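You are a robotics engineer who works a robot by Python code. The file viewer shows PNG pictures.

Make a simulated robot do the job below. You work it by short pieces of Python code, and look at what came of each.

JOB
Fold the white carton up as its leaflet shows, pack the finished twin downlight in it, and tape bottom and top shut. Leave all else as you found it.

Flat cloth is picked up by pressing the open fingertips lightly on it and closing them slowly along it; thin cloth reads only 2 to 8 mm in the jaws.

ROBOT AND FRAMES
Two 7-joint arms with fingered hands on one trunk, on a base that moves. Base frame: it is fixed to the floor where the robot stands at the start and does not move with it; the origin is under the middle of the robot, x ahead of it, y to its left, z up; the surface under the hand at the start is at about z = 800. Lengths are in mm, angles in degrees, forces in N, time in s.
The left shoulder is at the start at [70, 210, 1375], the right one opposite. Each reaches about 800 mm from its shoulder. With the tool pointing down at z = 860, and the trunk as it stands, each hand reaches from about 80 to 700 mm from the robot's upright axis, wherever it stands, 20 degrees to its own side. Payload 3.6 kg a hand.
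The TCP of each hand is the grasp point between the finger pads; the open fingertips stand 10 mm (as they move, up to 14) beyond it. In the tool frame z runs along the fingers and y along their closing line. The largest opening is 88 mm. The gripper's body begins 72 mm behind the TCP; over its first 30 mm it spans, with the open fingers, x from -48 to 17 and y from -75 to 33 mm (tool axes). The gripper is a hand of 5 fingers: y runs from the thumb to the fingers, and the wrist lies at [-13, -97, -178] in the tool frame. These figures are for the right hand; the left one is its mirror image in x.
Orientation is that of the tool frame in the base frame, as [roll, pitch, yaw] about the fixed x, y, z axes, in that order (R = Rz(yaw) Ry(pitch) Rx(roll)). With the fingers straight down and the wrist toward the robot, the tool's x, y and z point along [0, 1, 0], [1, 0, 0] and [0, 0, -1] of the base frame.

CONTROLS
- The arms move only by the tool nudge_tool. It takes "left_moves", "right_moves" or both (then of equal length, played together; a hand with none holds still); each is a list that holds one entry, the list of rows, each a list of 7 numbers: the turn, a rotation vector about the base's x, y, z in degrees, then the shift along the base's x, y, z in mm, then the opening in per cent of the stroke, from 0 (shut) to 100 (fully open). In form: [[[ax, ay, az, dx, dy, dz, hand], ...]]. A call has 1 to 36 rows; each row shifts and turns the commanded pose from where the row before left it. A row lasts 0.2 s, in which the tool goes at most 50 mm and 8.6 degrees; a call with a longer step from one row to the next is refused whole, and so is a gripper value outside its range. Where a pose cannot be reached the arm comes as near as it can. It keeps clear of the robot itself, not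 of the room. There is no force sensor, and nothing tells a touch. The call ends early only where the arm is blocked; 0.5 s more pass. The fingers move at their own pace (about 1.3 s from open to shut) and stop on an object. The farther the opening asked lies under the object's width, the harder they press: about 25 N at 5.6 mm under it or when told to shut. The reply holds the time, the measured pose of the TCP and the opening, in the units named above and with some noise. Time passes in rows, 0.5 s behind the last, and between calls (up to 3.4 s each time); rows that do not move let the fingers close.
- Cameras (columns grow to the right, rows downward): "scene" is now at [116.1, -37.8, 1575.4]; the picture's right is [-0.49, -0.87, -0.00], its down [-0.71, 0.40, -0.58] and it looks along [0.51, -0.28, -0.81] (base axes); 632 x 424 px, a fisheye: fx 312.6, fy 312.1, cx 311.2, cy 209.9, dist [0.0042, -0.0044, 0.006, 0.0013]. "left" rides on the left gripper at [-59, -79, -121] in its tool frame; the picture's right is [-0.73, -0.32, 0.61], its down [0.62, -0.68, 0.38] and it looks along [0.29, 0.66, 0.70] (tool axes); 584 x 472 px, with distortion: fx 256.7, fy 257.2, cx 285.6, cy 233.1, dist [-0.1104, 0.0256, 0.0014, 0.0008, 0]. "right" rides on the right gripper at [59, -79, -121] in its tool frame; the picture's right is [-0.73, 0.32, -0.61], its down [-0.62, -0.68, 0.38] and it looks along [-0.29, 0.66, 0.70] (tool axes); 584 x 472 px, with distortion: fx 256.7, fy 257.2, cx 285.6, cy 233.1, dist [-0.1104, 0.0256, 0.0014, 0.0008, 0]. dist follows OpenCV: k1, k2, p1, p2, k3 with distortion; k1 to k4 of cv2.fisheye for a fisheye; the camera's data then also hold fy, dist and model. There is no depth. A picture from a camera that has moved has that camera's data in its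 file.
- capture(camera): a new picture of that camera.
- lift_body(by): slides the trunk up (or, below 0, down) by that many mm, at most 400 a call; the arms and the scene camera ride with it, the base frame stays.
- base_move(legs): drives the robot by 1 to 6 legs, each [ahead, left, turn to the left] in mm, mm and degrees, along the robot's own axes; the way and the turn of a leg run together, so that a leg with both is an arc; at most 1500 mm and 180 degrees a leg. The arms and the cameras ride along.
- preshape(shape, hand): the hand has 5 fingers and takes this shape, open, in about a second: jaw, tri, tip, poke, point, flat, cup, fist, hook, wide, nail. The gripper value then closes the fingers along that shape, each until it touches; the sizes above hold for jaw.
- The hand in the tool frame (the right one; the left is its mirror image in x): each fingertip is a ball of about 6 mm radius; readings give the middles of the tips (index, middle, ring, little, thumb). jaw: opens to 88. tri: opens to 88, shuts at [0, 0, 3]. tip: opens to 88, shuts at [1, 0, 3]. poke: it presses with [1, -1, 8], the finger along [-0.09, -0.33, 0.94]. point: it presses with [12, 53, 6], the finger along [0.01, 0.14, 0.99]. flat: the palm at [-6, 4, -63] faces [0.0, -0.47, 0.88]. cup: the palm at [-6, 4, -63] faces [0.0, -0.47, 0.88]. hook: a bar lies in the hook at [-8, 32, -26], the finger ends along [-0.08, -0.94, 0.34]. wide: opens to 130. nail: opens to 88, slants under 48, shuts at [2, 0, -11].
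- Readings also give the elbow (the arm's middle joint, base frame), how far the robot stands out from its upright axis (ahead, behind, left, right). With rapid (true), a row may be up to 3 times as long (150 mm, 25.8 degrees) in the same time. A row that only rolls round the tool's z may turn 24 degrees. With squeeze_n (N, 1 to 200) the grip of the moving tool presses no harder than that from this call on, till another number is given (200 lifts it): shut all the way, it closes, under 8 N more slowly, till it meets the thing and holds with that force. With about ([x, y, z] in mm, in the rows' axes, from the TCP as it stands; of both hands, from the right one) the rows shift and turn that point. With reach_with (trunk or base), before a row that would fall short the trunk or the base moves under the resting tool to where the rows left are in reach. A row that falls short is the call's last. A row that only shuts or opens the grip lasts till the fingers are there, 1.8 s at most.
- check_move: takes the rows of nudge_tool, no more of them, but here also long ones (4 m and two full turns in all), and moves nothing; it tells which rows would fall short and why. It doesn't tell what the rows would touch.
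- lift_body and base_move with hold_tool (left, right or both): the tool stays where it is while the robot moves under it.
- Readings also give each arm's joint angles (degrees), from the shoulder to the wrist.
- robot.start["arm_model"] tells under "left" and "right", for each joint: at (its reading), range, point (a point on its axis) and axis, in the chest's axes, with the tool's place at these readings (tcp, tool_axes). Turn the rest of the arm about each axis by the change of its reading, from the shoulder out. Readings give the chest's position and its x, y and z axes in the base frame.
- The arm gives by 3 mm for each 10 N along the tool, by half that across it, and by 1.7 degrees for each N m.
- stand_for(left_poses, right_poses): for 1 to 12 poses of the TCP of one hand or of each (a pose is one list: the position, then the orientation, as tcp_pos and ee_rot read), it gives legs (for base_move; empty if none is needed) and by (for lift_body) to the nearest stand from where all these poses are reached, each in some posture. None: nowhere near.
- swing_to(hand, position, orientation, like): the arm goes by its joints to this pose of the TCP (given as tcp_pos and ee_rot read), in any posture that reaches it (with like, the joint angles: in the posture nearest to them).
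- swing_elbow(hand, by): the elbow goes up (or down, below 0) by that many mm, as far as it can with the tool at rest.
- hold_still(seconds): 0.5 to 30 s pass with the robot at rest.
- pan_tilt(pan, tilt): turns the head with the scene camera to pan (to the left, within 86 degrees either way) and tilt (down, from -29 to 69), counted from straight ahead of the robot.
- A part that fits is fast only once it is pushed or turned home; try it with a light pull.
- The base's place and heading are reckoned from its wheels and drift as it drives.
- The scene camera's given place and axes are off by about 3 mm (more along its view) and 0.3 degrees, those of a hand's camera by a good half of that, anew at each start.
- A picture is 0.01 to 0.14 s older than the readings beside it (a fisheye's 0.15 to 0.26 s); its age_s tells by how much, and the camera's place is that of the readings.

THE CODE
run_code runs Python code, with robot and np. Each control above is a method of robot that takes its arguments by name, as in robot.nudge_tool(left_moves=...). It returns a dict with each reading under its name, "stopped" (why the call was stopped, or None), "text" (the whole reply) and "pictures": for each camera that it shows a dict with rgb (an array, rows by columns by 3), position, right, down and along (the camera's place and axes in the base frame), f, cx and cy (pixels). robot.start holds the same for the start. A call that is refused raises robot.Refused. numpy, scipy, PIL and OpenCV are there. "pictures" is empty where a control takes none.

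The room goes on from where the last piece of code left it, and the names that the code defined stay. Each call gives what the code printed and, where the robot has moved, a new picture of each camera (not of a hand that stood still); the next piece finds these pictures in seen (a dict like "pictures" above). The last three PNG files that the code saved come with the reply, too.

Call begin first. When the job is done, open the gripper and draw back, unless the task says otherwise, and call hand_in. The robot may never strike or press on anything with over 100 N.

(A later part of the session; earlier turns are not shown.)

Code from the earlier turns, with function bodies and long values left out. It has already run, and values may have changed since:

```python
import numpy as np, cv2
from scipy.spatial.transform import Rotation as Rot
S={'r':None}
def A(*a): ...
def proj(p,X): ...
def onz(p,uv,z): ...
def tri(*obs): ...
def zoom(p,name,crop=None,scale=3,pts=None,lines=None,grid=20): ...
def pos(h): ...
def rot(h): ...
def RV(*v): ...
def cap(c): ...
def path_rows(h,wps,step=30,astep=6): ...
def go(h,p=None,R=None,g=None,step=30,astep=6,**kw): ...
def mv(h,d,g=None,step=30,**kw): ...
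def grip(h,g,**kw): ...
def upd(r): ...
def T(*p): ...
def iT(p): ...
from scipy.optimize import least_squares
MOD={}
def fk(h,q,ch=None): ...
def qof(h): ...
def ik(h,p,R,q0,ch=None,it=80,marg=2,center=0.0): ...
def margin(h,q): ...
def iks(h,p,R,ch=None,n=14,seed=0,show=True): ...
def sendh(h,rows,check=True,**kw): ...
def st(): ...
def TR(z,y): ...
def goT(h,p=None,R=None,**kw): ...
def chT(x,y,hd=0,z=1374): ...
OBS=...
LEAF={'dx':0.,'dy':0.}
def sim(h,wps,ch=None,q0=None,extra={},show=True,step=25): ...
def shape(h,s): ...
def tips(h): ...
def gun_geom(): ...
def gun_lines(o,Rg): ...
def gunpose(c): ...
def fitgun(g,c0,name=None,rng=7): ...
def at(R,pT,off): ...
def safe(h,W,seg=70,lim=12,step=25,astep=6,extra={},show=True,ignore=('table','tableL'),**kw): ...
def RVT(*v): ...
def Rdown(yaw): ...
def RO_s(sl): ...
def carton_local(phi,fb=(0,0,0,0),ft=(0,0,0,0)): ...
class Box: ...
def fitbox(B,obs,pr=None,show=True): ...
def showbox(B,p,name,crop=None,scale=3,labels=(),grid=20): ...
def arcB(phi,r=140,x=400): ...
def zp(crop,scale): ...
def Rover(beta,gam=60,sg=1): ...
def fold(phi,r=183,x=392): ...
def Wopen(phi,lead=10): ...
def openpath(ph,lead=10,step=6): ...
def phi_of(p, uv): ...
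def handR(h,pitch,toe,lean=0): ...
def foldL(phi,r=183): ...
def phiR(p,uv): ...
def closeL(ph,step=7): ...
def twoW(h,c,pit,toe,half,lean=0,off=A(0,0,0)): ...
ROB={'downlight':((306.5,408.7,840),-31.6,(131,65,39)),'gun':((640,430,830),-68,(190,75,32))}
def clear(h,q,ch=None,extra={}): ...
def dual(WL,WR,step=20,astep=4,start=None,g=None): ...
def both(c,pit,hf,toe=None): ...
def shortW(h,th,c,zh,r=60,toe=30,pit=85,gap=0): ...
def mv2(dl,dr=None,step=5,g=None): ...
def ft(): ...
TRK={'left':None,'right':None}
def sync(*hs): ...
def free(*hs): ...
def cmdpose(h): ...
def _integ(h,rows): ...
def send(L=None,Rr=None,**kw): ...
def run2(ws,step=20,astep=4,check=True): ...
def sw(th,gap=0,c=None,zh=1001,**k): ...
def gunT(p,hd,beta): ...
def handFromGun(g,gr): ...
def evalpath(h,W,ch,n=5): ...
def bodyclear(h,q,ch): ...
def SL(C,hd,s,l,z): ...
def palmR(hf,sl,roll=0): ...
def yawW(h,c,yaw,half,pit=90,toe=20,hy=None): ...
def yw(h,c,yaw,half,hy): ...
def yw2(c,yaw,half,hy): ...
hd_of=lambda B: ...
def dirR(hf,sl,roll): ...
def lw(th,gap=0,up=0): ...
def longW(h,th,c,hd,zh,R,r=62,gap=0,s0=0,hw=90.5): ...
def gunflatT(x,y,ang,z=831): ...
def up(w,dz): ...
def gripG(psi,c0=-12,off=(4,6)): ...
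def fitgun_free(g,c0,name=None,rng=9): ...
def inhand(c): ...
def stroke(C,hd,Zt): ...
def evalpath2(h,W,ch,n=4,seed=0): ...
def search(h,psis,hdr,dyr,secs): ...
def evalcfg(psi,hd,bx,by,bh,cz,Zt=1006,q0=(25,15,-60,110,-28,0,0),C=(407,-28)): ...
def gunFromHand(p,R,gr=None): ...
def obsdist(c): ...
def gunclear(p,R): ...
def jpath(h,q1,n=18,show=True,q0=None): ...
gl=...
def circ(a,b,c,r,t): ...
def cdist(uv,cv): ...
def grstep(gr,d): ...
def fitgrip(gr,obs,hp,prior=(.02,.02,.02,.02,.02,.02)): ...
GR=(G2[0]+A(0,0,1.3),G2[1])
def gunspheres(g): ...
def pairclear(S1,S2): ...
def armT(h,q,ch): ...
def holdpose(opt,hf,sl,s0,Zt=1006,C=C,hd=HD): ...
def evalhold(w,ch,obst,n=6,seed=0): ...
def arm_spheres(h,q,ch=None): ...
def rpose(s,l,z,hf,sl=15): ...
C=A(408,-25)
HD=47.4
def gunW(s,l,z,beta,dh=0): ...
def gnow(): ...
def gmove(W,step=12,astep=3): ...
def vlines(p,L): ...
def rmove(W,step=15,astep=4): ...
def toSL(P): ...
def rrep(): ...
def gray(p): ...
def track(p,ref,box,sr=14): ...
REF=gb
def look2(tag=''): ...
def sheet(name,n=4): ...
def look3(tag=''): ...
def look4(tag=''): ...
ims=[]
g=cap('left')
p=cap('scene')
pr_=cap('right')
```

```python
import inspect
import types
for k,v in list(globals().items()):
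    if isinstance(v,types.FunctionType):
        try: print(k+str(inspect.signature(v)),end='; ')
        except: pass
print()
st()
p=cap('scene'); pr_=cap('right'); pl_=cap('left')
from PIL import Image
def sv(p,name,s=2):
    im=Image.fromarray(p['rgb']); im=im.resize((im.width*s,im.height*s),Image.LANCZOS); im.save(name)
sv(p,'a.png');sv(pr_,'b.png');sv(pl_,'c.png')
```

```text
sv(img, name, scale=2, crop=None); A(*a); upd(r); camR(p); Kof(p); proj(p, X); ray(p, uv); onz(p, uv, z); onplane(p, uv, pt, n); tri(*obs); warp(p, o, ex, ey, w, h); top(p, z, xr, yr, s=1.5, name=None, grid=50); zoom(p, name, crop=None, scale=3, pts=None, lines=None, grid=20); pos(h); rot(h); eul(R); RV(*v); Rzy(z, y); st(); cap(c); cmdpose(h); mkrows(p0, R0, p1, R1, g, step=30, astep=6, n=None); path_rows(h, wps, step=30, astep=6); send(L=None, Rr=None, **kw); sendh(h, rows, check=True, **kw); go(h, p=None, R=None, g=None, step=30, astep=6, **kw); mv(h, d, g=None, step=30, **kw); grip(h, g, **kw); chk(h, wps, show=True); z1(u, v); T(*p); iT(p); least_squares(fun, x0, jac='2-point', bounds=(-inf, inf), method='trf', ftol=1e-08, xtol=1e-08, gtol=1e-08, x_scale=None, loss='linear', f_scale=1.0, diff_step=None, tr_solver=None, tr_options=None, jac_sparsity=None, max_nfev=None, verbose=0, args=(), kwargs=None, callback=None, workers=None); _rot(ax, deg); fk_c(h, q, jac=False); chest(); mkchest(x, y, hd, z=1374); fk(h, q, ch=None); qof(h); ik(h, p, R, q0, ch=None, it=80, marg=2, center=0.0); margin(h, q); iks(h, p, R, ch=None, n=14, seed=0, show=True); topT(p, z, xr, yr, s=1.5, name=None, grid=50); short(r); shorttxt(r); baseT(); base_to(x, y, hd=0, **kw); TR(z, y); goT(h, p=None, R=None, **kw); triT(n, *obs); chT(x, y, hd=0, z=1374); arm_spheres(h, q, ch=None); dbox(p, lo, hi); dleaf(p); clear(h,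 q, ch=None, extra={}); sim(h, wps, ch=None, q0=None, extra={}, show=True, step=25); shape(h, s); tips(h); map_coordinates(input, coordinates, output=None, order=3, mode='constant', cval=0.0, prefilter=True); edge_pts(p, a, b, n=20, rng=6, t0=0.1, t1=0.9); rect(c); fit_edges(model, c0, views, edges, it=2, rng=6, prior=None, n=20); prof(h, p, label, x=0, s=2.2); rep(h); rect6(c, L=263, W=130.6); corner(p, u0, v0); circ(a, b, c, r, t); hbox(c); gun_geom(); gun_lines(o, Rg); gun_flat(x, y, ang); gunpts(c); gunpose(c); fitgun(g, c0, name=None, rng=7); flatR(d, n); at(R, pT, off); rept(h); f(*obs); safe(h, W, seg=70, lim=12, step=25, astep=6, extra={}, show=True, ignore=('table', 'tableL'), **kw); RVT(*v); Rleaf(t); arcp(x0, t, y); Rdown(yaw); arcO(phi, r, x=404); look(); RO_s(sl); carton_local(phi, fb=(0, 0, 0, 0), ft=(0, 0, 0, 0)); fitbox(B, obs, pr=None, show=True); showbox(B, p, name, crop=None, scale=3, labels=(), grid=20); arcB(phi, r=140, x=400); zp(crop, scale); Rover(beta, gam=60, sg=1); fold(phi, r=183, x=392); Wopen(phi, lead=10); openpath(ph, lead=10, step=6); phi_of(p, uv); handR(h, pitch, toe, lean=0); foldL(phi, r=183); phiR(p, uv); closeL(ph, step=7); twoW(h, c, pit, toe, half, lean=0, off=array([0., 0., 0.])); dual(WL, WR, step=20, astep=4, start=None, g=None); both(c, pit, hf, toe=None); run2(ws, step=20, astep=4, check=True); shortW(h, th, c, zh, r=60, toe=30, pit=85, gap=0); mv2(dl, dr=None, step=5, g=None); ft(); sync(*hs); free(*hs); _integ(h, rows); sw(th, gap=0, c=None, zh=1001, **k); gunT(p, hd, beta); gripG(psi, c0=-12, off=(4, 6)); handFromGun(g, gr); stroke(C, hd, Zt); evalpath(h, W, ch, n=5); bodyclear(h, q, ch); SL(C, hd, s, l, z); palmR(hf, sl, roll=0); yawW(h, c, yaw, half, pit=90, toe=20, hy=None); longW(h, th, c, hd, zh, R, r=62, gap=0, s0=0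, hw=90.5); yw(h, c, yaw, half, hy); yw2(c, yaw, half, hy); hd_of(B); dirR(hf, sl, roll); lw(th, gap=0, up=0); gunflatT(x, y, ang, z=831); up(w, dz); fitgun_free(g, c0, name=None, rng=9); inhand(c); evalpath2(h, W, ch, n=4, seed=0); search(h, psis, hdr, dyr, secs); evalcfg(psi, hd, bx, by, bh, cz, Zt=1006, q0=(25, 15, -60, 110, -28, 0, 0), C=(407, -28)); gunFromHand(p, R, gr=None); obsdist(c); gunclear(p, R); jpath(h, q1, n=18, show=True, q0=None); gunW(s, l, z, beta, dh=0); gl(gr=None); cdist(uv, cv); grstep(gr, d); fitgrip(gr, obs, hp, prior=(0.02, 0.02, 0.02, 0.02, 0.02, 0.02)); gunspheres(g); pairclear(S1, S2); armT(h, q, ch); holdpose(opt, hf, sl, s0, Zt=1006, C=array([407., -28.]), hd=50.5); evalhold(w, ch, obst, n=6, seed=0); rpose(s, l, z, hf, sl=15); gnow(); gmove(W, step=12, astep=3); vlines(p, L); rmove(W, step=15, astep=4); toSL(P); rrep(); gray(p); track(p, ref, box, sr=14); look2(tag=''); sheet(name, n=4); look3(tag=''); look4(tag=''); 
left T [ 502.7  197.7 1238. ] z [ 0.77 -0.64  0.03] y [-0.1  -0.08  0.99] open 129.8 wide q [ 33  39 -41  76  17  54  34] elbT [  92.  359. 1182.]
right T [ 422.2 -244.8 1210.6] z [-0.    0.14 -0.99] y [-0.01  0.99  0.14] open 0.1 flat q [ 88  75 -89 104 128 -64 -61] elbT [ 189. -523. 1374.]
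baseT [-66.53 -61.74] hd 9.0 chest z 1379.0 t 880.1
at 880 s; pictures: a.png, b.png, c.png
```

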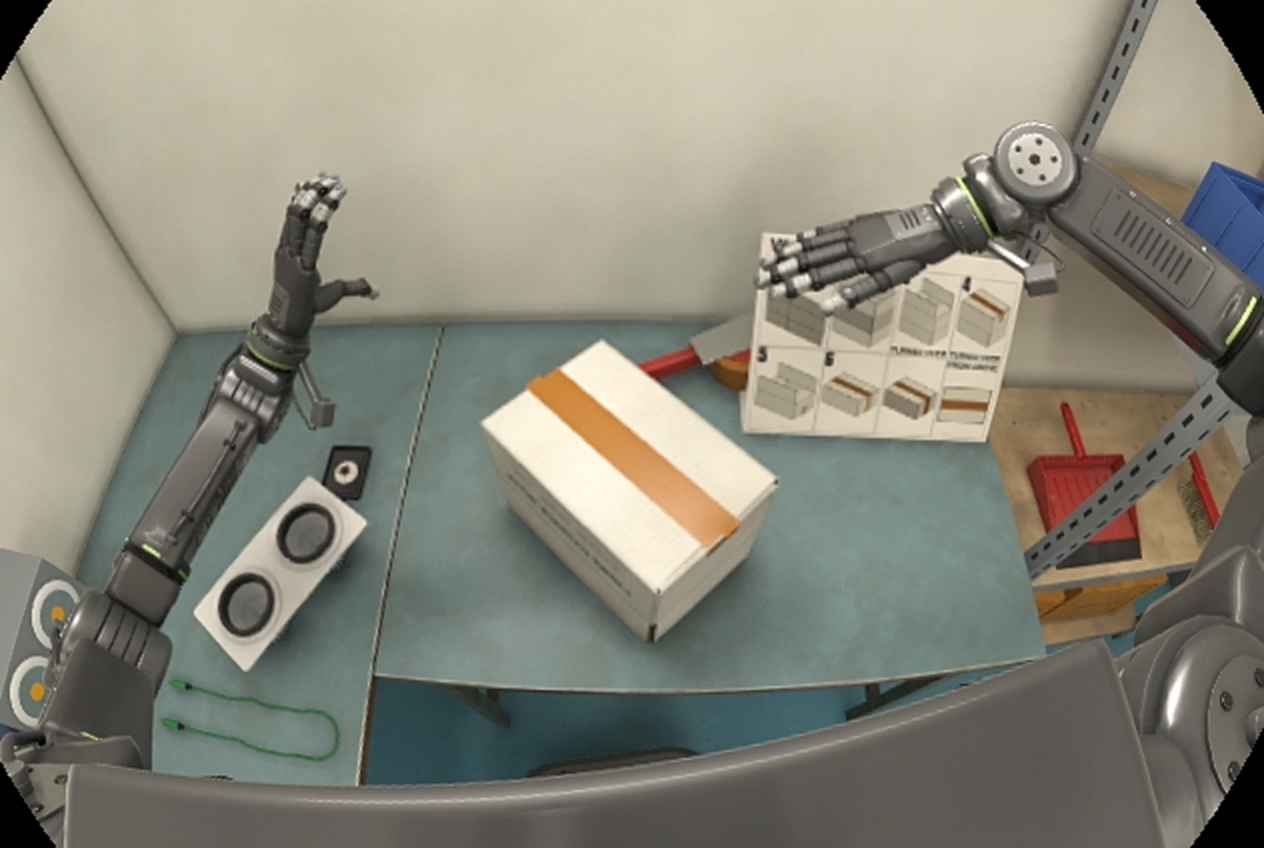

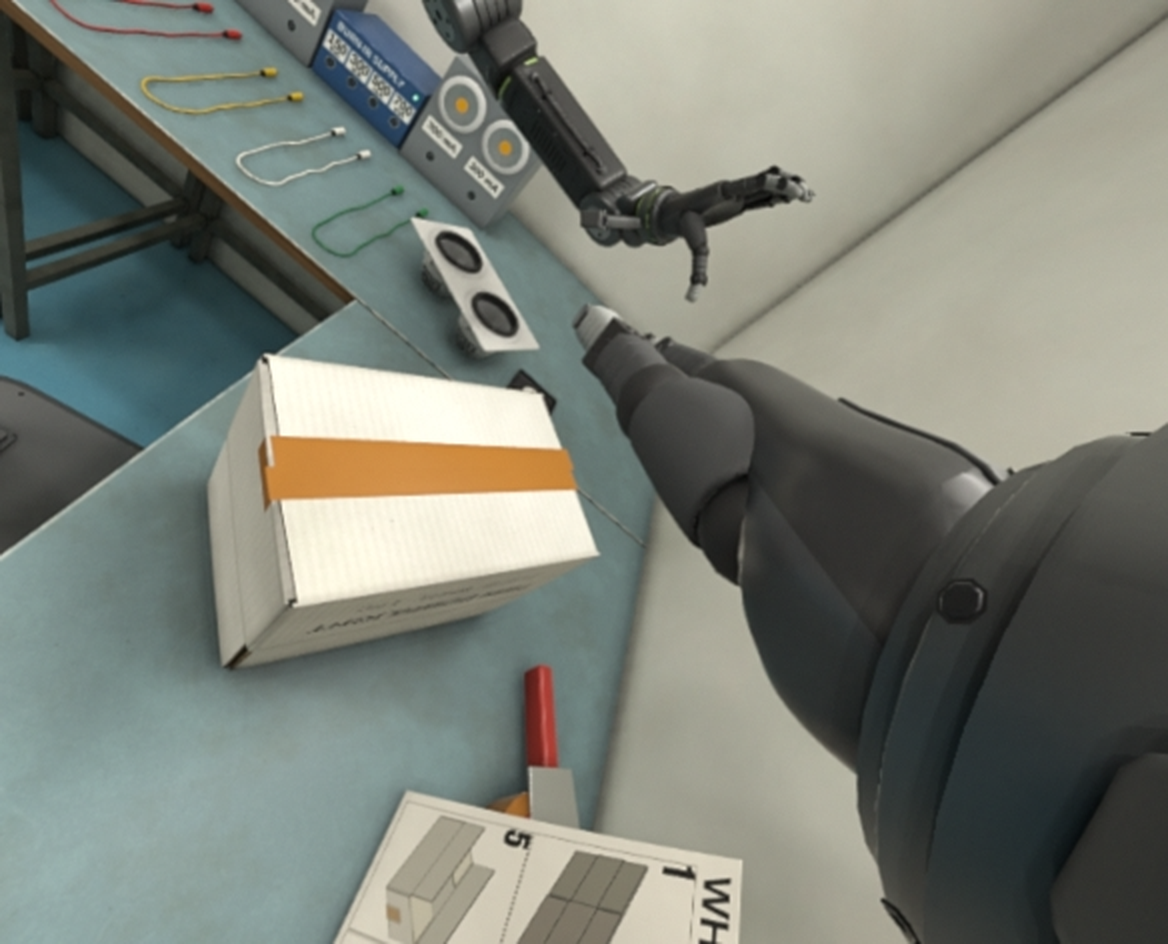

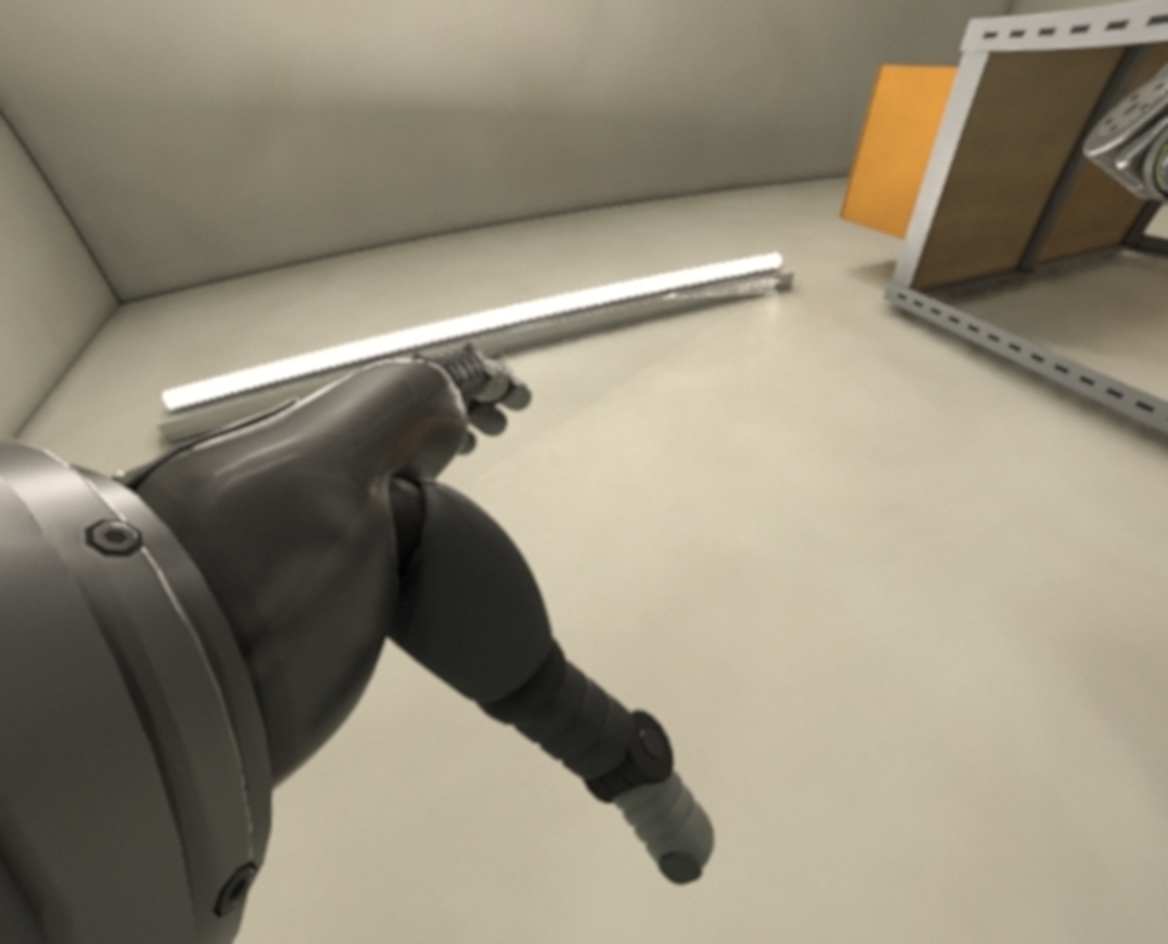

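```python
def sv(img,name,scale=2,crop=None):
    if isinstance(img,dict): img=img['rgb']
    im=Image.fromarray(np.asarray(img).astype(np.uint8))
    if crop is not None: im=im.crop(crop)
    im=im.resize((int(im.width*scale),int(im.height*scale)),Image.LANCZOS); im.save(name)
import dis
zoom(p,'a.png',crop=(300,130,420,230),scale=9,grid=10)
zoom(pr_,'b.png',crop=(220,320,330,430),scale=9,grid=10)
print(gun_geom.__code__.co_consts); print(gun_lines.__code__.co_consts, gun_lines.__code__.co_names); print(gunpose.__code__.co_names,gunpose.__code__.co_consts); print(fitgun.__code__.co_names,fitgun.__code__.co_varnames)
g=gun_geom(); print(type(g), len(g)); 
print(gunflatT(600,100,0))
```

```text
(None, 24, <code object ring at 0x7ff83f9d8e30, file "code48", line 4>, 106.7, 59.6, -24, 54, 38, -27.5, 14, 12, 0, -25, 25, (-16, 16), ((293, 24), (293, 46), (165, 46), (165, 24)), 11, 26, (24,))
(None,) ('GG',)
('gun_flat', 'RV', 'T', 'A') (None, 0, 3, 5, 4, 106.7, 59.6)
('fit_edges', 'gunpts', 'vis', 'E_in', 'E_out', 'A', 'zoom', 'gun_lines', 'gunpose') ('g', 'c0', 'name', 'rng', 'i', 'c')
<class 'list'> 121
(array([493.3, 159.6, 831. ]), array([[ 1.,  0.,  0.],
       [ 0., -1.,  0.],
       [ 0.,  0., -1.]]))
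at 880 s; pictures: a.png, b.png
```

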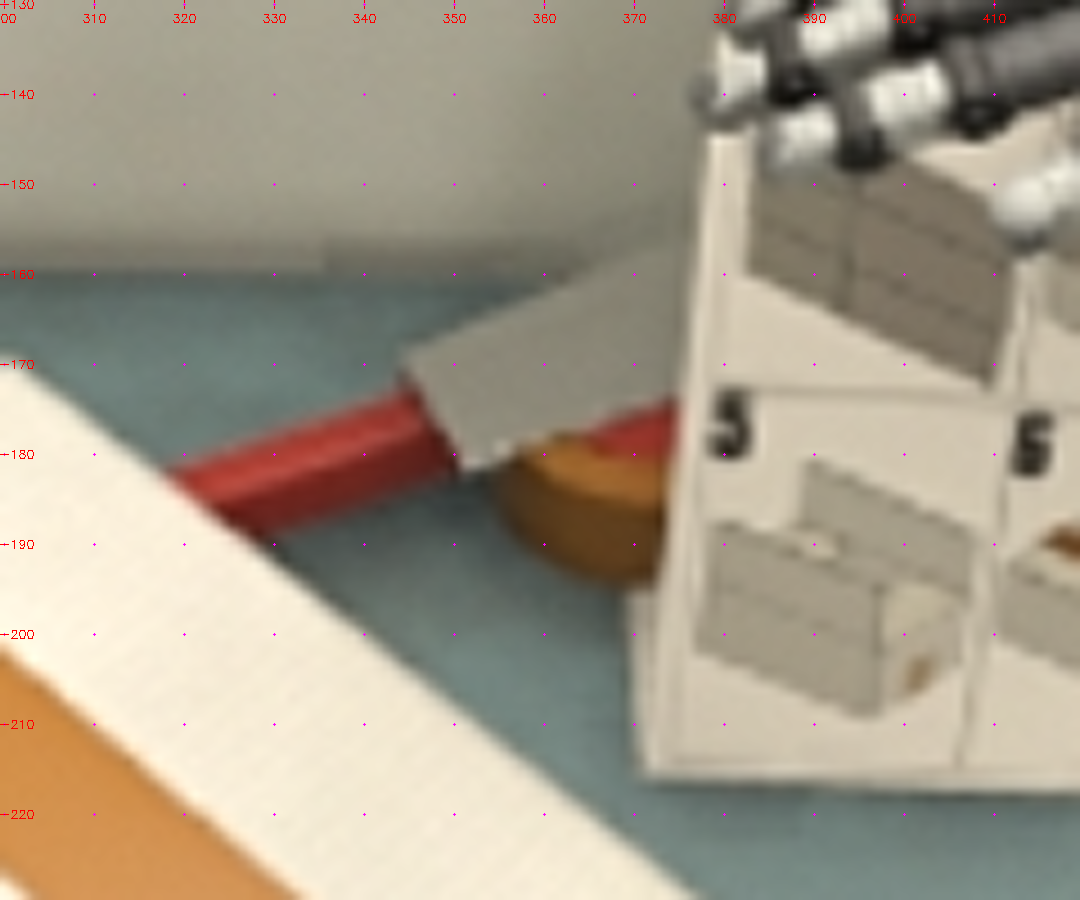

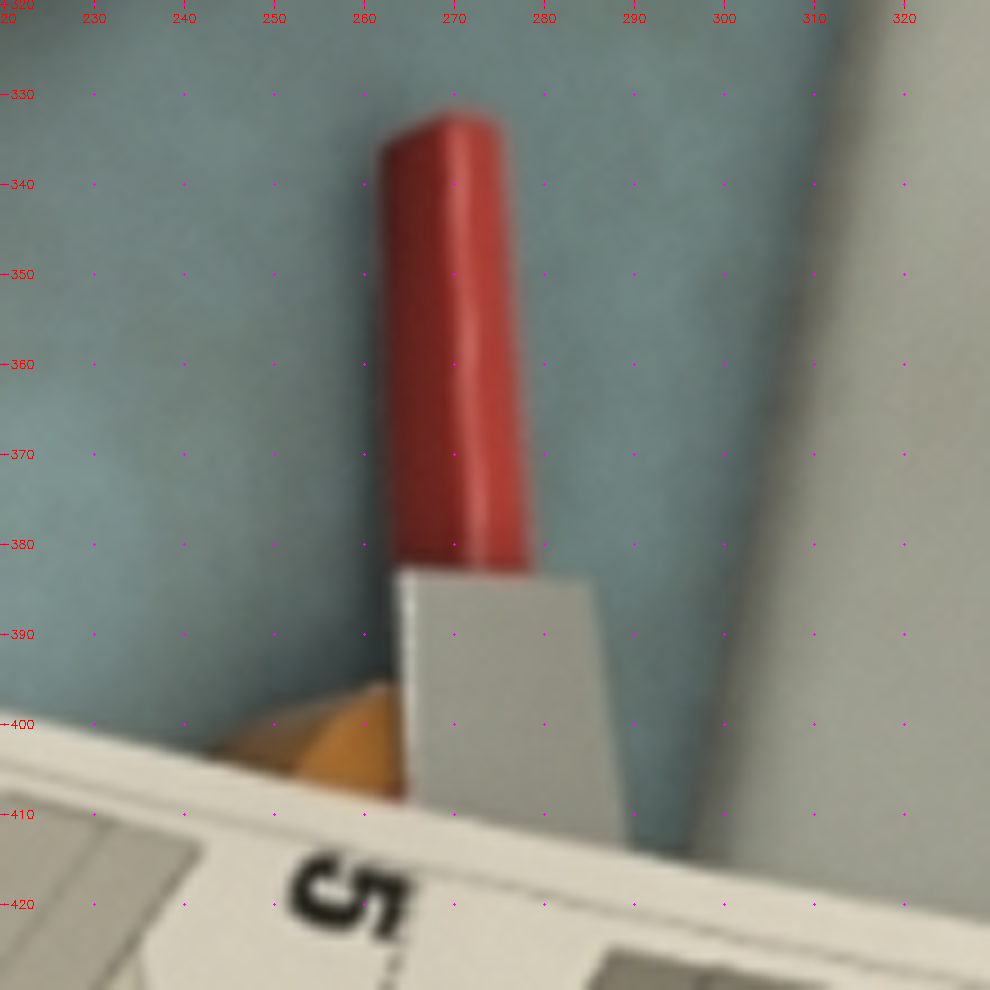

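```python
a=iT(tri((p,(351.2,182)),(pr_,(264,383)))[0]) if isinstance(tri((p,(351.2,182)),(pr_,(264,383))),tuple) else iT(tri((p,(351.2,182)),(pr_,(264,383))))
def t3(*o):
    r=tri(*o)
    if isinstance(r,tuple): return iT(r[0]),r[1]
    return iT(r),None
print(t3((p,(351.2,182)),(pr_,(264,383))))
print(t3((p,(344,169.5)),(pr_,(285.3,384.3))))
for z in (825,832,840): print(z,iT(onz(pr_,(272,333),z)), iT(onz(pr_,(262,336),z-30)))
for z in (850,857,865): print(z,iT(onz(pr_,(289.5,414),z)),iT(onz(pr_,(264.5,409),z)),iT(onz(pr_,(264,383),z)),iT(onz(pr_,(285.3,384.3),z)))
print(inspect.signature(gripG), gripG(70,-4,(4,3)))
print(GR)
```

```text
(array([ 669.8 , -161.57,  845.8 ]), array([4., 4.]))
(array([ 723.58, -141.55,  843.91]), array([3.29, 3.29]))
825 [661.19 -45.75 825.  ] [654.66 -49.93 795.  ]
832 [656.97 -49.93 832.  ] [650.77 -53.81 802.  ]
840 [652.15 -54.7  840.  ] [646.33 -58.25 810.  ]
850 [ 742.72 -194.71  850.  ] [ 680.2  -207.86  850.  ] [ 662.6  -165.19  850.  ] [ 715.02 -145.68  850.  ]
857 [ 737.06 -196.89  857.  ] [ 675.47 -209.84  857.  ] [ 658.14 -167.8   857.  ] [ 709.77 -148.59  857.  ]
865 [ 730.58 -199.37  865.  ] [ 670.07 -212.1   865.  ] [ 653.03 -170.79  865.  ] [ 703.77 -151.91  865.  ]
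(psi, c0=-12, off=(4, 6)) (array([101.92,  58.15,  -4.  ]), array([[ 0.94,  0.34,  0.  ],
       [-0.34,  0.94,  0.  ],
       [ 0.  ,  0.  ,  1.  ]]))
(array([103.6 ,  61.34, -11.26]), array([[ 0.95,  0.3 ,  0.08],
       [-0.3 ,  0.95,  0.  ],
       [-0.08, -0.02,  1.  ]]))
at 880 s; pictures: none, as the robot has not moved
```

```python
import dis,io,contextlib
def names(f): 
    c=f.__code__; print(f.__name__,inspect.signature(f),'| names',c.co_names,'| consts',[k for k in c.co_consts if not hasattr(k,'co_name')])
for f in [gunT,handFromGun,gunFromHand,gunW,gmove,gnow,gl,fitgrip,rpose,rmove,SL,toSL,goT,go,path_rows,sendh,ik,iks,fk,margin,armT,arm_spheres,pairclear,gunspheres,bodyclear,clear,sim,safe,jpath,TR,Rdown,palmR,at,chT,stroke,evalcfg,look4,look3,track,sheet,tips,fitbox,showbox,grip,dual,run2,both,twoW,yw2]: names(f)
print(fk('left',qof('left')))
print(ik('left',pos('left'),rot('left'),qof('left')))
print(handFromGun(gunflatT(600,100,0),GR))
print(Rdown(0), C, HD)
print(armT('left',qof('left'),None)[:3], len(armT('left',qof('left'),None)))
print(OBS,ROB,LEAF)
```

```text
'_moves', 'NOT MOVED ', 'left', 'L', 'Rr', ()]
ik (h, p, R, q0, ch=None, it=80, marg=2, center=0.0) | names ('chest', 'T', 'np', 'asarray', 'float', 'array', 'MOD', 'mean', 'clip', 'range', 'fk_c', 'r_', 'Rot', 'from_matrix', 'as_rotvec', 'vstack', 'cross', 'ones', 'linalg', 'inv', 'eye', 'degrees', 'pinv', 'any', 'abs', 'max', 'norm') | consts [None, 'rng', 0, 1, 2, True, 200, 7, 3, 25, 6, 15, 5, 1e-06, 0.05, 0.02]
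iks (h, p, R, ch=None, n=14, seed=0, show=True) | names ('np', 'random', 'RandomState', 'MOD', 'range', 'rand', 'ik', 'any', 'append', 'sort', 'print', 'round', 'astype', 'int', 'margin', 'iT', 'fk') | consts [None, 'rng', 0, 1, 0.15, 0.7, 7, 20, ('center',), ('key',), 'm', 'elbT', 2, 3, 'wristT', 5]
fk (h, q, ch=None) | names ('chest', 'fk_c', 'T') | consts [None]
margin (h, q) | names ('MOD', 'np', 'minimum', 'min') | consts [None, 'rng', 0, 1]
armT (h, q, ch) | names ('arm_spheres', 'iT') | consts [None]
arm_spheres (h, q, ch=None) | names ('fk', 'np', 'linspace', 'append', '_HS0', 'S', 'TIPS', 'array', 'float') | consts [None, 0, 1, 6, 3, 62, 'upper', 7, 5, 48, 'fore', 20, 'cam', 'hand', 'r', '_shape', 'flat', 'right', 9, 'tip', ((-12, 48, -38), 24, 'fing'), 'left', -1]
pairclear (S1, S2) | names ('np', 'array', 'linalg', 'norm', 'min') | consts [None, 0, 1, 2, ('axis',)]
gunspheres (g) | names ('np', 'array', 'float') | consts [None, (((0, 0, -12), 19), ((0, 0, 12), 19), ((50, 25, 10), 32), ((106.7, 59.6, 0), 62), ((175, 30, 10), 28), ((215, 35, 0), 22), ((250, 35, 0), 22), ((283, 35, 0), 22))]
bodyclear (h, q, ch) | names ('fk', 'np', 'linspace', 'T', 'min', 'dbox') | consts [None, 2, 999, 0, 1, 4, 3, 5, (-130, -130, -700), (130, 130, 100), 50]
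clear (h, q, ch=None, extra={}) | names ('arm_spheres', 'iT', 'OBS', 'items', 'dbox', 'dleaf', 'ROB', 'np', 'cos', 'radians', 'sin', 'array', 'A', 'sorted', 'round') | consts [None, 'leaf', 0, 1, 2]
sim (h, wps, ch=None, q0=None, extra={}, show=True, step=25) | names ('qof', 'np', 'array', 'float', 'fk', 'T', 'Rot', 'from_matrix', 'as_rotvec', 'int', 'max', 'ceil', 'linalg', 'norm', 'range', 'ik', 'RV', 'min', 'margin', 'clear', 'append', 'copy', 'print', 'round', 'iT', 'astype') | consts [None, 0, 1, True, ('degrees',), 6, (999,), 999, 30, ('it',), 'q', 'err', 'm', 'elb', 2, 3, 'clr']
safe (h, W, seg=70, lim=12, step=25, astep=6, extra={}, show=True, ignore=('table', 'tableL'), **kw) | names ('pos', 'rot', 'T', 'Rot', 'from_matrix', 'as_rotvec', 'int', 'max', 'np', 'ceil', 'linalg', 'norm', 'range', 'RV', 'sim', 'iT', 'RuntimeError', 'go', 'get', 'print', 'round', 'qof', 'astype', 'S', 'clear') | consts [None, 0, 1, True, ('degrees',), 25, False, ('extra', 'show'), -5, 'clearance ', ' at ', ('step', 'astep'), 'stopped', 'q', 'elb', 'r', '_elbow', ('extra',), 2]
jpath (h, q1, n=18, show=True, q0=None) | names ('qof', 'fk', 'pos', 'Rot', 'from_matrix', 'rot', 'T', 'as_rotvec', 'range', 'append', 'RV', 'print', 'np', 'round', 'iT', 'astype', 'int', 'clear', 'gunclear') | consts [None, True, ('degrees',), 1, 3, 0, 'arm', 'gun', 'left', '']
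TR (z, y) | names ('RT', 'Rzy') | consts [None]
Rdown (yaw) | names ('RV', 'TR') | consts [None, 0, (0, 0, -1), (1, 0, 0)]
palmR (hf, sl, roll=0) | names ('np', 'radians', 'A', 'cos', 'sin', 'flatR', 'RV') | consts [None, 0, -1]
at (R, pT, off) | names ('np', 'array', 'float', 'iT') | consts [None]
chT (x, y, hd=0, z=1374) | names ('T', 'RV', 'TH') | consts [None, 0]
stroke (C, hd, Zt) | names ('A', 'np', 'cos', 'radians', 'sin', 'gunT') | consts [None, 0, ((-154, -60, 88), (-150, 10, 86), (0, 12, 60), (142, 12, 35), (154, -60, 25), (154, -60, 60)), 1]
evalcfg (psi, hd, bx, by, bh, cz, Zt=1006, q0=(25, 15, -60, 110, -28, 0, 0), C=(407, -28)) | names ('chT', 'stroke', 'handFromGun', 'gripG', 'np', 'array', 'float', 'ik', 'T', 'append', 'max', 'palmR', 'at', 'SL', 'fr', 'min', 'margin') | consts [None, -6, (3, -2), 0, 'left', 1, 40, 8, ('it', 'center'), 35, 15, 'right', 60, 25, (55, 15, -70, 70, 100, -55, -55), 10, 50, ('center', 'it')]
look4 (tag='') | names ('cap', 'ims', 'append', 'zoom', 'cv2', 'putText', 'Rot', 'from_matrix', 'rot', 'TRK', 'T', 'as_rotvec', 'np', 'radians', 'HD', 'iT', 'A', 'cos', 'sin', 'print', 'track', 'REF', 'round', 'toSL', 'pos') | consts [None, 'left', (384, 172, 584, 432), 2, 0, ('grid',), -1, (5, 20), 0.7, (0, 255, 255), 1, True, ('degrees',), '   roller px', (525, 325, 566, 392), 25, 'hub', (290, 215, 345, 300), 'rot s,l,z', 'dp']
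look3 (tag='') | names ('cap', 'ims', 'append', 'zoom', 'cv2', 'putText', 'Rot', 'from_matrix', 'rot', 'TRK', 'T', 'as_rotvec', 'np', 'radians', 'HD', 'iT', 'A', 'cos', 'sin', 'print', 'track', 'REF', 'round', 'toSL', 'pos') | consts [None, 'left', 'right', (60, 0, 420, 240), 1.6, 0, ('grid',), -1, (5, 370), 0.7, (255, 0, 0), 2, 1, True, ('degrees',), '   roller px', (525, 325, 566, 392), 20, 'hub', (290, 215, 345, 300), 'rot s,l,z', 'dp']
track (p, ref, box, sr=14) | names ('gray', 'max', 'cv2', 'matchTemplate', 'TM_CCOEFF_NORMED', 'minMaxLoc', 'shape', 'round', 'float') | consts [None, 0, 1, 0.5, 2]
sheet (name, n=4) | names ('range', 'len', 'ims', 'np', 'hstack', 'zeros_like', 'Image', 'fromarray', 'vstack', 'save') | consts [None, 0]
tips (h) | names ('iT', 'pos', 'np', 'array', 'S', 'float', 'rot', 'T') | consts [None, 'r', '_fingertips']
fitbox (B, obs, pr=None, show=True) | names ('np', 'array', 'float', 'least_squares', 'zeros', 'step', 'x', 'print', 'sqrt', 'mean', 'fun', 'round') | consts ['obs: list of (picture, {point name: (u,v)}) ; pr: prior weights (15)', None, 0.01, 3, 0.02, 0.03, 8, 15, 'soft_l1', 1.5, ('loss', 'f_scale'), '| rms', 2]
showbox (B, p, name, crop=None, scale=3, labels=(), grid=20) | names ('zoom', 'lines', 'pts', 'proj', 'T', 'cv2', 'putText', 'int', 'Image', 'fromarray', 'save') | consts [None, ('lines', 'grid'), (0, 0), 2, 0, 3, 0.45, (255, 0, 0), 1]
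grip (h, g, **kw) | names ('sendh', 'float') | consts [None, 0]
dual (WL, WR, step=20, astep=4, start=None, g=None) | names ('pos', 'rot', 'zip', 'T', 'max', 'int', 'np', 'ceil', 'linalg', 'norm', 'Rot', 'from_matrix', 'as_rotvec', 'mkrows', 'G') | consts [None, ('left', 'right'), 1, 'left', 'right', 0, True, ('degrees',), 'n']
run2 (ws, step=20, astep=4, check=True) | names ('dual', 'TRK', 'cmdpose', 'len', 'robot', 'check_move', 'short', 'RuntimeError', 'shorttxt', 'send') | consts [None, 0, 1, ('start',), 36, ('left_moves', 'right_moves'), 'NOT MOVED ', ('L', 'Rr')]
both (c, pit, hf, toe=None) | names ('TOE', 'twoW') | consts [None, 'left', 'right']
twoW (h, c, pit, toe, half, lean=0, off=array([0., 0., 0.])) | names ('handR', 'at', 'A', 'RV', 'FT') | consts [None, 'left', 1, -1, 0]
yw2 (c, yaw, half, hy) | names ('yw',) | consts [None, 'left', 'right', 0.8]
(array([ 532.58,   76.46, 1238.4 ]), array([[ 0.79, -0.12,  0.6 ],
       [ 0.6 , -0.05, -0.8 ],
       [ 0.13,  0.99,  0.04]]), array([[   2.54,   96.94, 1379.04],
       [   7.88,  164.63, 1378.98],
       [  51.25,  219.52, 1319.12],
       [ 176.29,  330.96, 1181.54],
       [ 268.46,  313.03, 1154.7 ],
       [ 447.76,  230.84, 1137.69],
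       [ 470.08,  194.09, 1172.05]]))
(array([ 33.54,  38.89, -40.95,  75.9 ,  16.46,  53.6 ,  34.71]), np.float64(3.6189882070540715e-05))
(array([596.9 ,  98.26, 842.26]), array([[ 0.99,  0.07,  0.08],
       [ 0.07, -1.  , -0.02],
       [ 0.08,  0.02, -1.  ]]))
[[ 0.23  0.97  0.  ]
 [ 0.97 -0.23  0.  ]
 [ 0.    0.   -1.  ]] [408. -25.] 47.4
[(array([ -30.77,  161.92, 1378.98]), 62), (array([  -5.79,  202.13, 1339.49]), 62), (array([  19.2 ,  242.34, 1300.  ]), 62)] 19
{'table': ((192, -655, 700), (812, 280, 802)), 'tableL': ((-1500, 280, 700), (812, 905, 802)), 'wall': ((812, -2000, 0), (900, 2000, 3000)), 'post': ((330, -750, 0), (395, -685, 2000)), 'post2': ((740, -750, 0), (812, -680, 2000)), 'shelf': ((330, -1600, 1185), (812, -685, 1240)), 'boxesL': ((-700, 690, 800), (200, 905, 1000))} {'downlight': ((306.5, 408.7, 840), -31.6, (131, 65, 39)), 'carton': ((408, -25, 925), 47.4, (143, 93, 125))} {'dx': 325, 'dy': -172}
at 880 s; pictures: none, as the robot has not moved
```

```python
def gW(Cc,hd,s,l,z,beta,gr=None):
    return handFromGun(gunT(SL(Cc,hd,s,l,z),hd,beta),GR if gr is None else gr)
print(gW(C,HD,0,0,1014,60), gunW(0,0,1014,60))
def interpW(W,step=30,astep=10):
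    out=[W[0]]
    for (p0,R0),(p1,R1) in zip(W[:-1],W[1:]):
        rv=Rot.from_matrix(R1@R0.T).as_rotvec(degrees=True)
        n=int(max(1,np.ceil(np.linalg.norm(np.array(p1)-p0)/step),np.ceil(np.linalg.norm(rv)/astep)))
        for i in range(1,n+1): out.append((np.array(p0)+(np.array(p1)-p0)*i/n,RV(*(rv*i/n))@R0))
    return out
def evalW(h,W,ch,q0,center=8,step=60,astep=20,full=False):
    q=np.array(q0,float);res=[]
    for i,(pp,R) in enumerate(interpW(W,step,astep)):
        q,e=ik(h,T(*pp),R,q,ch,it=60 if i==0 else 30,center=center)
        res.append((q.copy(),e,margin(h,q),bodyclear(h,q,ch)))
    if full: return res
    return max(r[1] for r in res),min(r[2] for r in res),min(r[3] for r in res)
def strokeW(Cc,hd,Zt,bs=122,be=20,gr=None):
    return [gW(Cc,hd,s,0,Zt+z,b,gr) for s,z,b in ((-160,-65,bs),(-155,-5,bs),(-141,12,85),(0,12,60),(141,12,30),(155,-5,be),(155,-62,be),(155,-62,60))]
import time
t0=time.time()
for r in evalW('left',strokeW((408,-25),47.4,1002.5),chT(-66,-62,9,1260),(25,15,-60,110,-28,0,0),full=True): print(np.round(r[0]).astype(int),round(r[1],1),round(r[2]),round(r[3]))
print(time.time()-t0); print(MOD['left']['rng'])
```

```text
(array([ 398.82,  -18.35, 1134.39]), array([[ 0.57, -0.57,  0.59],
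       [ 0.47, -0.36, -0.8 ],
       [ 0.67,  0.74,  0.07]])) (array([ 398.82,  -18.35, 1134.39]), array([[ 0.57, -0.57,  0.59],
       [ 0.47, -0.36, -0.8 ],
       [ 0.67,  0.74,  0.07]]))
[  46   20 -103  118  -35  -15  -28] 0.0 26 46
[  51   20 -103  123  -27  -18  -31] 0.0 21 48
[  55   20 -102  127  -19  -22  -34] 0.0 17 49
[ 44  26 -88 127 -20  -7 -25] 0.0 17 79
[ 33  28 -73 126 -16   3 -17] 0.0 18 84
[ 31  31 -66 123 -11  12 -13] 0.0 21 106
[ 29  33 -60 119  -6  19  -9] 0.0 25 131
[ 29  34 -56 113  -2  26  -5] 0.0 31 157
[ 31  35 -53 107   3  32  -1] 0.0 37 175
[ 32  35 -50  99   8  38   5] 0.0 43 191
[ 34  34 -49  91  12  43  11] 0.0 38 206
[ 37  33 -48  81  15  48  18] 0.0 33 207
[ 40  31 -48  70  17  52  26] 0.0 29 206
[ 41  27 -47  60  19  55  32] 0.0 26 195
[ 41  20 -47  43  15  67  33] 0.0 14 173
[ 40  24 -48  52   6  69  21] 0.0 12 182
[ 40  29 -50  63  -2  66  10] 0.0 15 198
0.17081308364868164
[[ -66.  170.]
 [ -23.  147.]
 [-147.  147.]
 [   2.  144.]
 [-164.  164.]
 [ -81.   81.]
 [-172.  172.]]
at 880 s; pictures: none, as the robot has not moved
```

```python
def topfit(obs,z=None,L=283,W=184,x0=(418,-35,47,1002.5)):
    # obs: list of (pic,[4 corners or None]) order: (s-,l+),(s+,l+),(s+,l-),(s-,l-)
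    sg=[(-1,1),(1,1),(1,-1),(-1,-1)]
    def f(c):
        r=[]
        for pic,us in obs:
            for (a,b),u in zip(sg,us):
                if u is None: continue
                r+=list(np.ravel(proj(pic,T(*SL(c[:2],c[2],a*L/2,b*W/2,c[3]))))[:2]-np.array(u))
        if z is not None: r.append((c[3]-z)*1.0)
        return r
    s=least_squares(f,x0); print('top',np.round(s.x,1),'res',np.round(s.fun,1)); return s.x
print(SL((0,0),0,1,2,3))
topfit([(p,[(328.5,295.5),(241.5,212),(301.5,170),(388.5,240.5)])],z=998)
topfit([(pr_,[(134,177),(270.5,196.5),(299,277),(147.5,301)])],z=1002.5)
ROB['carton']=((418,-35,902),47,(143,93,101))
def gunUp(tilt,Pg,hd=110,ag=258):
    # plate-up gun, handle raised by tilt, grip point (a=ag,b=35) at Pg
    a0=A(np.cos(np.radians(hd)),np.sin(np.radians(hd)),0); b=A(-a0[1],a0[0],0)
    a=a0*np.cos(np.radians(tilt))+A(0,0,np.sin(np.radians(tilt))); c=np.cross(a,b)
    Rg=np.c_[a,b,c]; return np.array(Pg)-Rg@A(ag,35,0),Rg
def handH(g,ag=258,c0=0):
    o,Rg=g; return o+Rg@A(ag,35,c0), TR(-Rg[:,2],-Rg[:,1])
W=[handH(gunUp(t,P)) for t,P in ((0,(668,-80,900)),(0,(668,-80,824)),(10,(660,-10,870)),(30,(655,20,950)),(60,(640,60,1040)),(90,(630,100,1090)))]
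for cfg in ((78,-20,0,1300),(78,-20,20,1300),(78,-60,20,1250),(78,-20,35,1300),(78,-20,20,1380)):
    ch=chT(*cfg); print(cfg)
    for q0 in ((55,45,-70,70,60,-20,-20),):
        for r in evalW('right',W,ch,q0,full=True,step=200,astep=30): print('  ',np.round(r[0]).astype(int),round(r[1],1),round(r[2]),round(r[3]),clear('right',r[0],ch)[:3])
```

```text
[1. 2. 3.]
top [421.1 -46.7  44.6 997.6] res [ 0.5  1.8  0.1 -1.4 -0.9 -0.8  0.1 -0.3 -0.4]
top [ 417.6  -45.2   43.9 1001. ] res [-3.1 -1.   1.7  1.1  3.2 -0.3  0.7 -0.6 -1.5]
(78, -20, 0, 1300)
   [ 47  23 -65  78  31 -55  35] 0.0 26 188 [(17, 'carton', 'cam'), (49, 'wall', 'tip'), (95, 'leaf', 'hand')]
   [ 44  18 -67  64  29 -43  33] 0.0 38 162 [(12, 'carton', 'cam'), (29, 'table', 'tip'), (49, 'wall', 'tip')]
   [ 46  14 -66  68  35 -46  36] 0.0 35 159 [(-22, 'carton', 'cam'), (56, 'wall', 'tip'), (73, 'table', 'tip')]
   [ 48  18 -60  75  57 -45  32] 0.0 36 177 [(49, 'carton', 'hand'), (59, 'wall', 'tip'), (125, 'leaf', 'hand')]
   [ 47  19 -56  76  72 -43  29] 0.0 38 179 [(53, 'carton', 'hand'), (66, 'wall', 'tip'), (118, 'leaf', 'hand')]
   [ 45  18 -51  77  85 -41  26] 0.0 40 171 [(62, 'carton', 'hand'), (74, 'wall', 'tip'), (117, 'leaf', 'hand')]
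   [ 40  13 -44  74  97 -40  18] 0.0 36 148 [(49, 'carton', 'fore'), (79, 'wall', 'tip'), (114, 'leaf', 'hand')]
   [ 36   6 -36  70 106 -42  11] 0.0 29 114 [(18, 'carton', 'fore'), (84, 'wall', 'tip'), (122, 'leaf', 'hand')]
(78, -20, 20, 1300)
   [ 32  50 -54  98  29 -55  48] 0.0 26 237 [(17, 'carton', 'cam'), (49, 'wall', 'tip'), (95, 'leaf', 'hand')]
   [ 29  44 -56  85  23 -45  49] 0.0 36 223 [(12, 'carton', 'cam'), (29, 'table', 'tip'), (49, 'wall', 'tip')]
   [ 33  41 -55  90  30 -48  51] 0.0 33 217 [(-22, 'carton', 'cam'), (56, 'wall', 'tip'), (73, 'table', 'tip')]
   [ 35  46 -50  96  51 -42  49] 0.0 39 236 [(49, 'carton', 'hand'), (59, 'wall', 'tip'), (124, 'leaf', 'fore')]
   [ 34  48 -47  97  67 -35  46] 0.0 46 242 [(53, 'carton', 'hand'), (66, 'wall', 'tip'), (118, 'leaf', 'hand')]
   [ 32  48 -43  98  84 -29  39] 0.0 46 241 [(62, 'carton', 'hand'), (74, 'wall', 'tip'), (117, 'leaf', 'hand')]
   [ 26  41 -35  95 100 -28  27] 0.0 49 223 [(61, 'carton', 'hand'), (79, 'wall', 'tip'), (114, 'leaf', 'hand')]
   [ 20  29 -23  92 109 -33  18] 0.0 48 174 [(27, 'carton', 'fore'), (84, 'wall', 'tip'), (122, 'leaf', 'hand')]
(78, -60, 20, 1250)
   [ 45  50 -63 102  32 -63  54] 0.0 18 240 [(17, 'carton', 'cam'), (49, 'wall', 'tip'), (95, 'leaf', 'hand')]
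   [ 40  45 -66  92  25 -53  56] 0.0 28 229 [(12, 'carton', 'cam'), (29, 'table', 'tip'), (49, 'wall', 'tip')]
   [ 45  41 -65  94  32 -55  59] 0.0 26 225 [(-22, 'carton', 'cam'), (56, 'wall', 'tip'), (73, 'table', 'tip')]
   [ 47  45 -59  99  50 -47  59] 0.0 34 240 [(49, 'carton', 'hand'), (59, 'wall', 'tip'), (116, 'leaf', 'fore')]
   [ 45  47 -55 100  62 -39  59] 0.0 42 244 [(53, 'carton', 'hand'), (66, 'wall', 'tip'), (114, 'leaf', 'fore')]
   [ 44  46 -51 101  74 -31  57] 0.0 43 243 [(62, 'carton', 'hand'), (74, 'wall', 'tip'), (114, 'leaf', 'fore')]
   [ 39  43 -47  98  89 -23  48] 0.0 46 233 [(61, 'carton', 'hand'), (79, 'wall', 'tip'), (109, 'leaf', 'fore')]
   [ 31  33 -36  96 102 -22  34] 0.0 48 201 [(51, 'carton', 'hand'), (84, 'wall', 'tip'), (114, 'leaf', 'fore')]
(78, -20, 35, 1300)
   [  9  71 -39 108  26 -49  65] 0.0 32 267 [(17, 'carton', 'cam'), (49, 'wall', 'tip'), (95, 'leaf', 'hand')]
   [  8  61 -42  96  18 -42  65] 0.0 39 260 [(12, 'carton', 'cam'), (29, 'table', 'tip'), (49, 'wall', 'tip')]
   [ 13  60 -41 101  26 -44  65] 0.0 37 252 [(-22, 'carton', 'cam'), (56, 'wall', 'tip'), (73, 'table', 'tip')]
   [ 13  68 -37 107  47 -32  65] 0.0 37 272 [(49, 'carton', 'hand'), (59, 'wall', 'tip'), (122, 'leaf', 'fore')]
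   [ 13  72 -37 108  63 -20  62] 0.0 36 280 [(53, 'carton', 'hand'), (66, 'wall', 'tip'), (118, 'leaf', 'hand')]
   [ 15  74 -38 109  97  -9  40] 0.0 35 283 [(62, 'carton', 'hand'), (74, 'wall', 'tip'), (117, 'leaf', 'hand')]
   [ -1  57 -13 106 113 -19  20] 0.0 38 260 [(61, 'carton', 'hand'), (79, 'wall', 'tip'), (114, 'leaf', 'hand')]
   [ -1  38  -1 104 113 -30  17] 0.0 40 212 [(37, 'carton', 'fore'), (84, 'wall', 'tip'), (122, 'leaf', 'hand')]
(78, -20, 20, 1380)
   [ 24  41 -48  85  22 -46  43] 0.0 35 213 [(17, 'carton', 'cam'), (49, 'wall', 'tip'), (95, 'leaf', 'hand')]
   [ 24  33 -50  66  18 -34  42] 0.0 47 185 [(12, 'carton', 'cam'), (29, 'table', 'tip'), (49, 'wall', 'tip')]
   [ 26  32 -49  74  26 -38  42] 0.0 43 183 [(-22, 'carton', 'cam'), (56, 'wall', 'tip'), (73, 'table', 'tip')]
   [ 28  39 -47  83  51 -34  38] 0.0 47 214 [(49, 'carton', 'hand'), (59, 'wall', 'tip'), (125, 'leaf', 'hand')]
   [ 27  41 -45  85  72 -29  30] 0.0 52 222 [(53, 'carton', 'hand'), (66, 'wall', 'tip'), (118, 'leaf', 'hand')]
   [ 24  39 -39  86  92 -28  18] 0.0 53 216 [(62, 'carton', 'hand'), (74, 'wall', 'tip'), (117, 'leaf', 'hand')]
   [ 19  30 -27  83 106 -34   6] 0.0 47 176 [(61, 'carton', 'hand'), (79, 'wall', 'tip'), (114, 'leaf', 'hand')]
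   [ 16  18 -15  78 111 -42   0] 0.0 39 123 [(48, 'carton', 'fore'), (84, 'wall', 'tip'), (122, 'leaf', 'hand')]
at 880 s; pictures: none, as the robot has not moved
```

```python
shape('left','tip'); print(S['r']['left_fingertips'] if 'left_fingertips' in S['r'] else [k for k in S['r']])
ROB['carton']=((417,-46,902),44.3,(142,92.5,101))
def handP(P,yaw,tx=0,ty=0):
    # fingers down, closing line heading yaw; tx: tilt about the handle (wrist away from robot), ty: tilt about closing line (wrist toward left>0)
    yv=A(np.cos(np.radians(yaw)),np.sin(np.radians(yaw)),0); xv=A(-yv[1],yv[0],0)
    R=RVT(*(-yv*ty))@RVT(*(xv*tx))@Rdown(yaw)
    return A(*P),R
w=handP((665,-70,828),20,12,0); print(iT(T(*w[0])+w[1]@A(13,-97,-178)))
w2=handP((665,-70,828),20,0,12); print(iT(T(*w2[0])+w2[1]@A(13,-97,-178)))
out=[]
for tx in (0,8,15):
  for ty in (0,-12):
    w=handP((665,-70,828),20,tx,ty)
    for by in (-100,-200,-300):
      for bh in (-15,0):
        for cz in (1300,1350,1395):
          ch=chT(80,by,bh,cz)
          for q0 in ((30,30,-60,80,20,-40,30),):
            q,e=ik('left',T(*w[0]),w[1],A(*q0),ch,center=8)
            if e<1: out.append((clear('left',q,ch)[0] if clear('left',q,ch)[0][1]!='table' else clear('left',q,ch)[1],tx,ty,by,bh,cz,np.round(q).astype(int),round(margin('left',q))))
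for tx in (0,8,15):
  for ty in (0,-12):
    o=[k for k in out if k[1]==tx and k[2]==ty]; o.sort(key=lambda k:-k[0][0])
    for k in o[:3]: print(k)
```

```text
[[0.2, 50.4, -0.1], [7.0, -3.4, -39.1], [20.2, -5.1, -43.2], [31.4, -6.8, -44.9], [-1.0, -51.2, 0.4]]
[ 606.17  -77.58 1022.28]
[556.84 -56.45 999.41]
((-19, 'carton', 'fore'), 0, 0, -200, 0, 1395, array([ 35,   4, -50,  39,  -7, -45,  72]), 27)
((-19, 'carton', 'fore'), 0, 0, -300, 0, 1395, array([ 32,  16, -45,  45,   0, -40,  61]), 39)
((-21, 'carton', 'fore'), 0, 0, -300, -15, 1395, array([ 16,  33, -34,  64,   2, -46,  69]), 35)
((9, 'carton', 'fore'), 0, -12, -200, 0, 1395, array([ 44,  -7, -54,  15, -12, -45,  73]), 13)
((4, 'carton', 'fore'), 0, -12, -300, 0, 1395, array([ 36,  10, -49,  37,  -7, -48,  63]), 33)
((-1, 'carton', 'fore'), 0, -12, -100, -15, 1395, array([ 35,   2, -45,  36, -16, -62,  77]), 19)
((-3, 'carton', 'fore'), 8, 0, -200, 0, 1395, array([ 41,   3, -53,  31,   9, -45,  62]), 26)
((-3, 'carton', 'fore'), 8, 0, -300, 0, 1395, array([ 38,  15, -49,  38,  16, -42,  52]), 36)
((-6, 'carton', 'fore'), 8, 0, -300, -15, 1395, array([ 22,  35, -40,  60,  17, -48,  62]), 33)
((25, 'carton', 'fore'), 8, -12, -300, 0, 1395, array([ 43,   6, -52,  25,   7, -47,  54]), 23)
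((18, 'carton', 'fore'), 8, -12, -100, -15, 1395, array([ 40,   2, -49,  29,  -1, -61,  72]), 20)
((14, 'carton', 'fore'), 8, -12, -300, -15, 1395, array([ 27,  30, -44,  56,  10, -58,  62]), 23)
((13, 'carton', 'fore'), 15, 0, -300, 0, 1395, array([ 44,  10, -51,  24,  30, -42,  40]), 22)
((7, 'carton', 'fore'), 15, 0, -300, -15, 1395, array([ 27,  35, -45,  55,  30, -49,  55]), 32)
((6, 'carton', 'fore'), 15, 0, -100, 0, 1350, array([ 50, -11, -58,  17,  20, -51,  60]), 12)
((27, 'carton', 'fore'), 15, -12, -300, -15, 1395, array([ 33,  30, -49,  49,  22, -58,  57]), 23)
((24, 'carton', 'fore'), 15, -12, -200, -15, 1395, array([ 37,  18, -51,  43,  15, -63,  63]), 18)
((24, 'carton', 'fore'), 15, -12, -200, 0, 1350, array([ 49,  -1, -59,  26,  18, -61,  56]), 20)
at 881 s; pictures: scene, left
```

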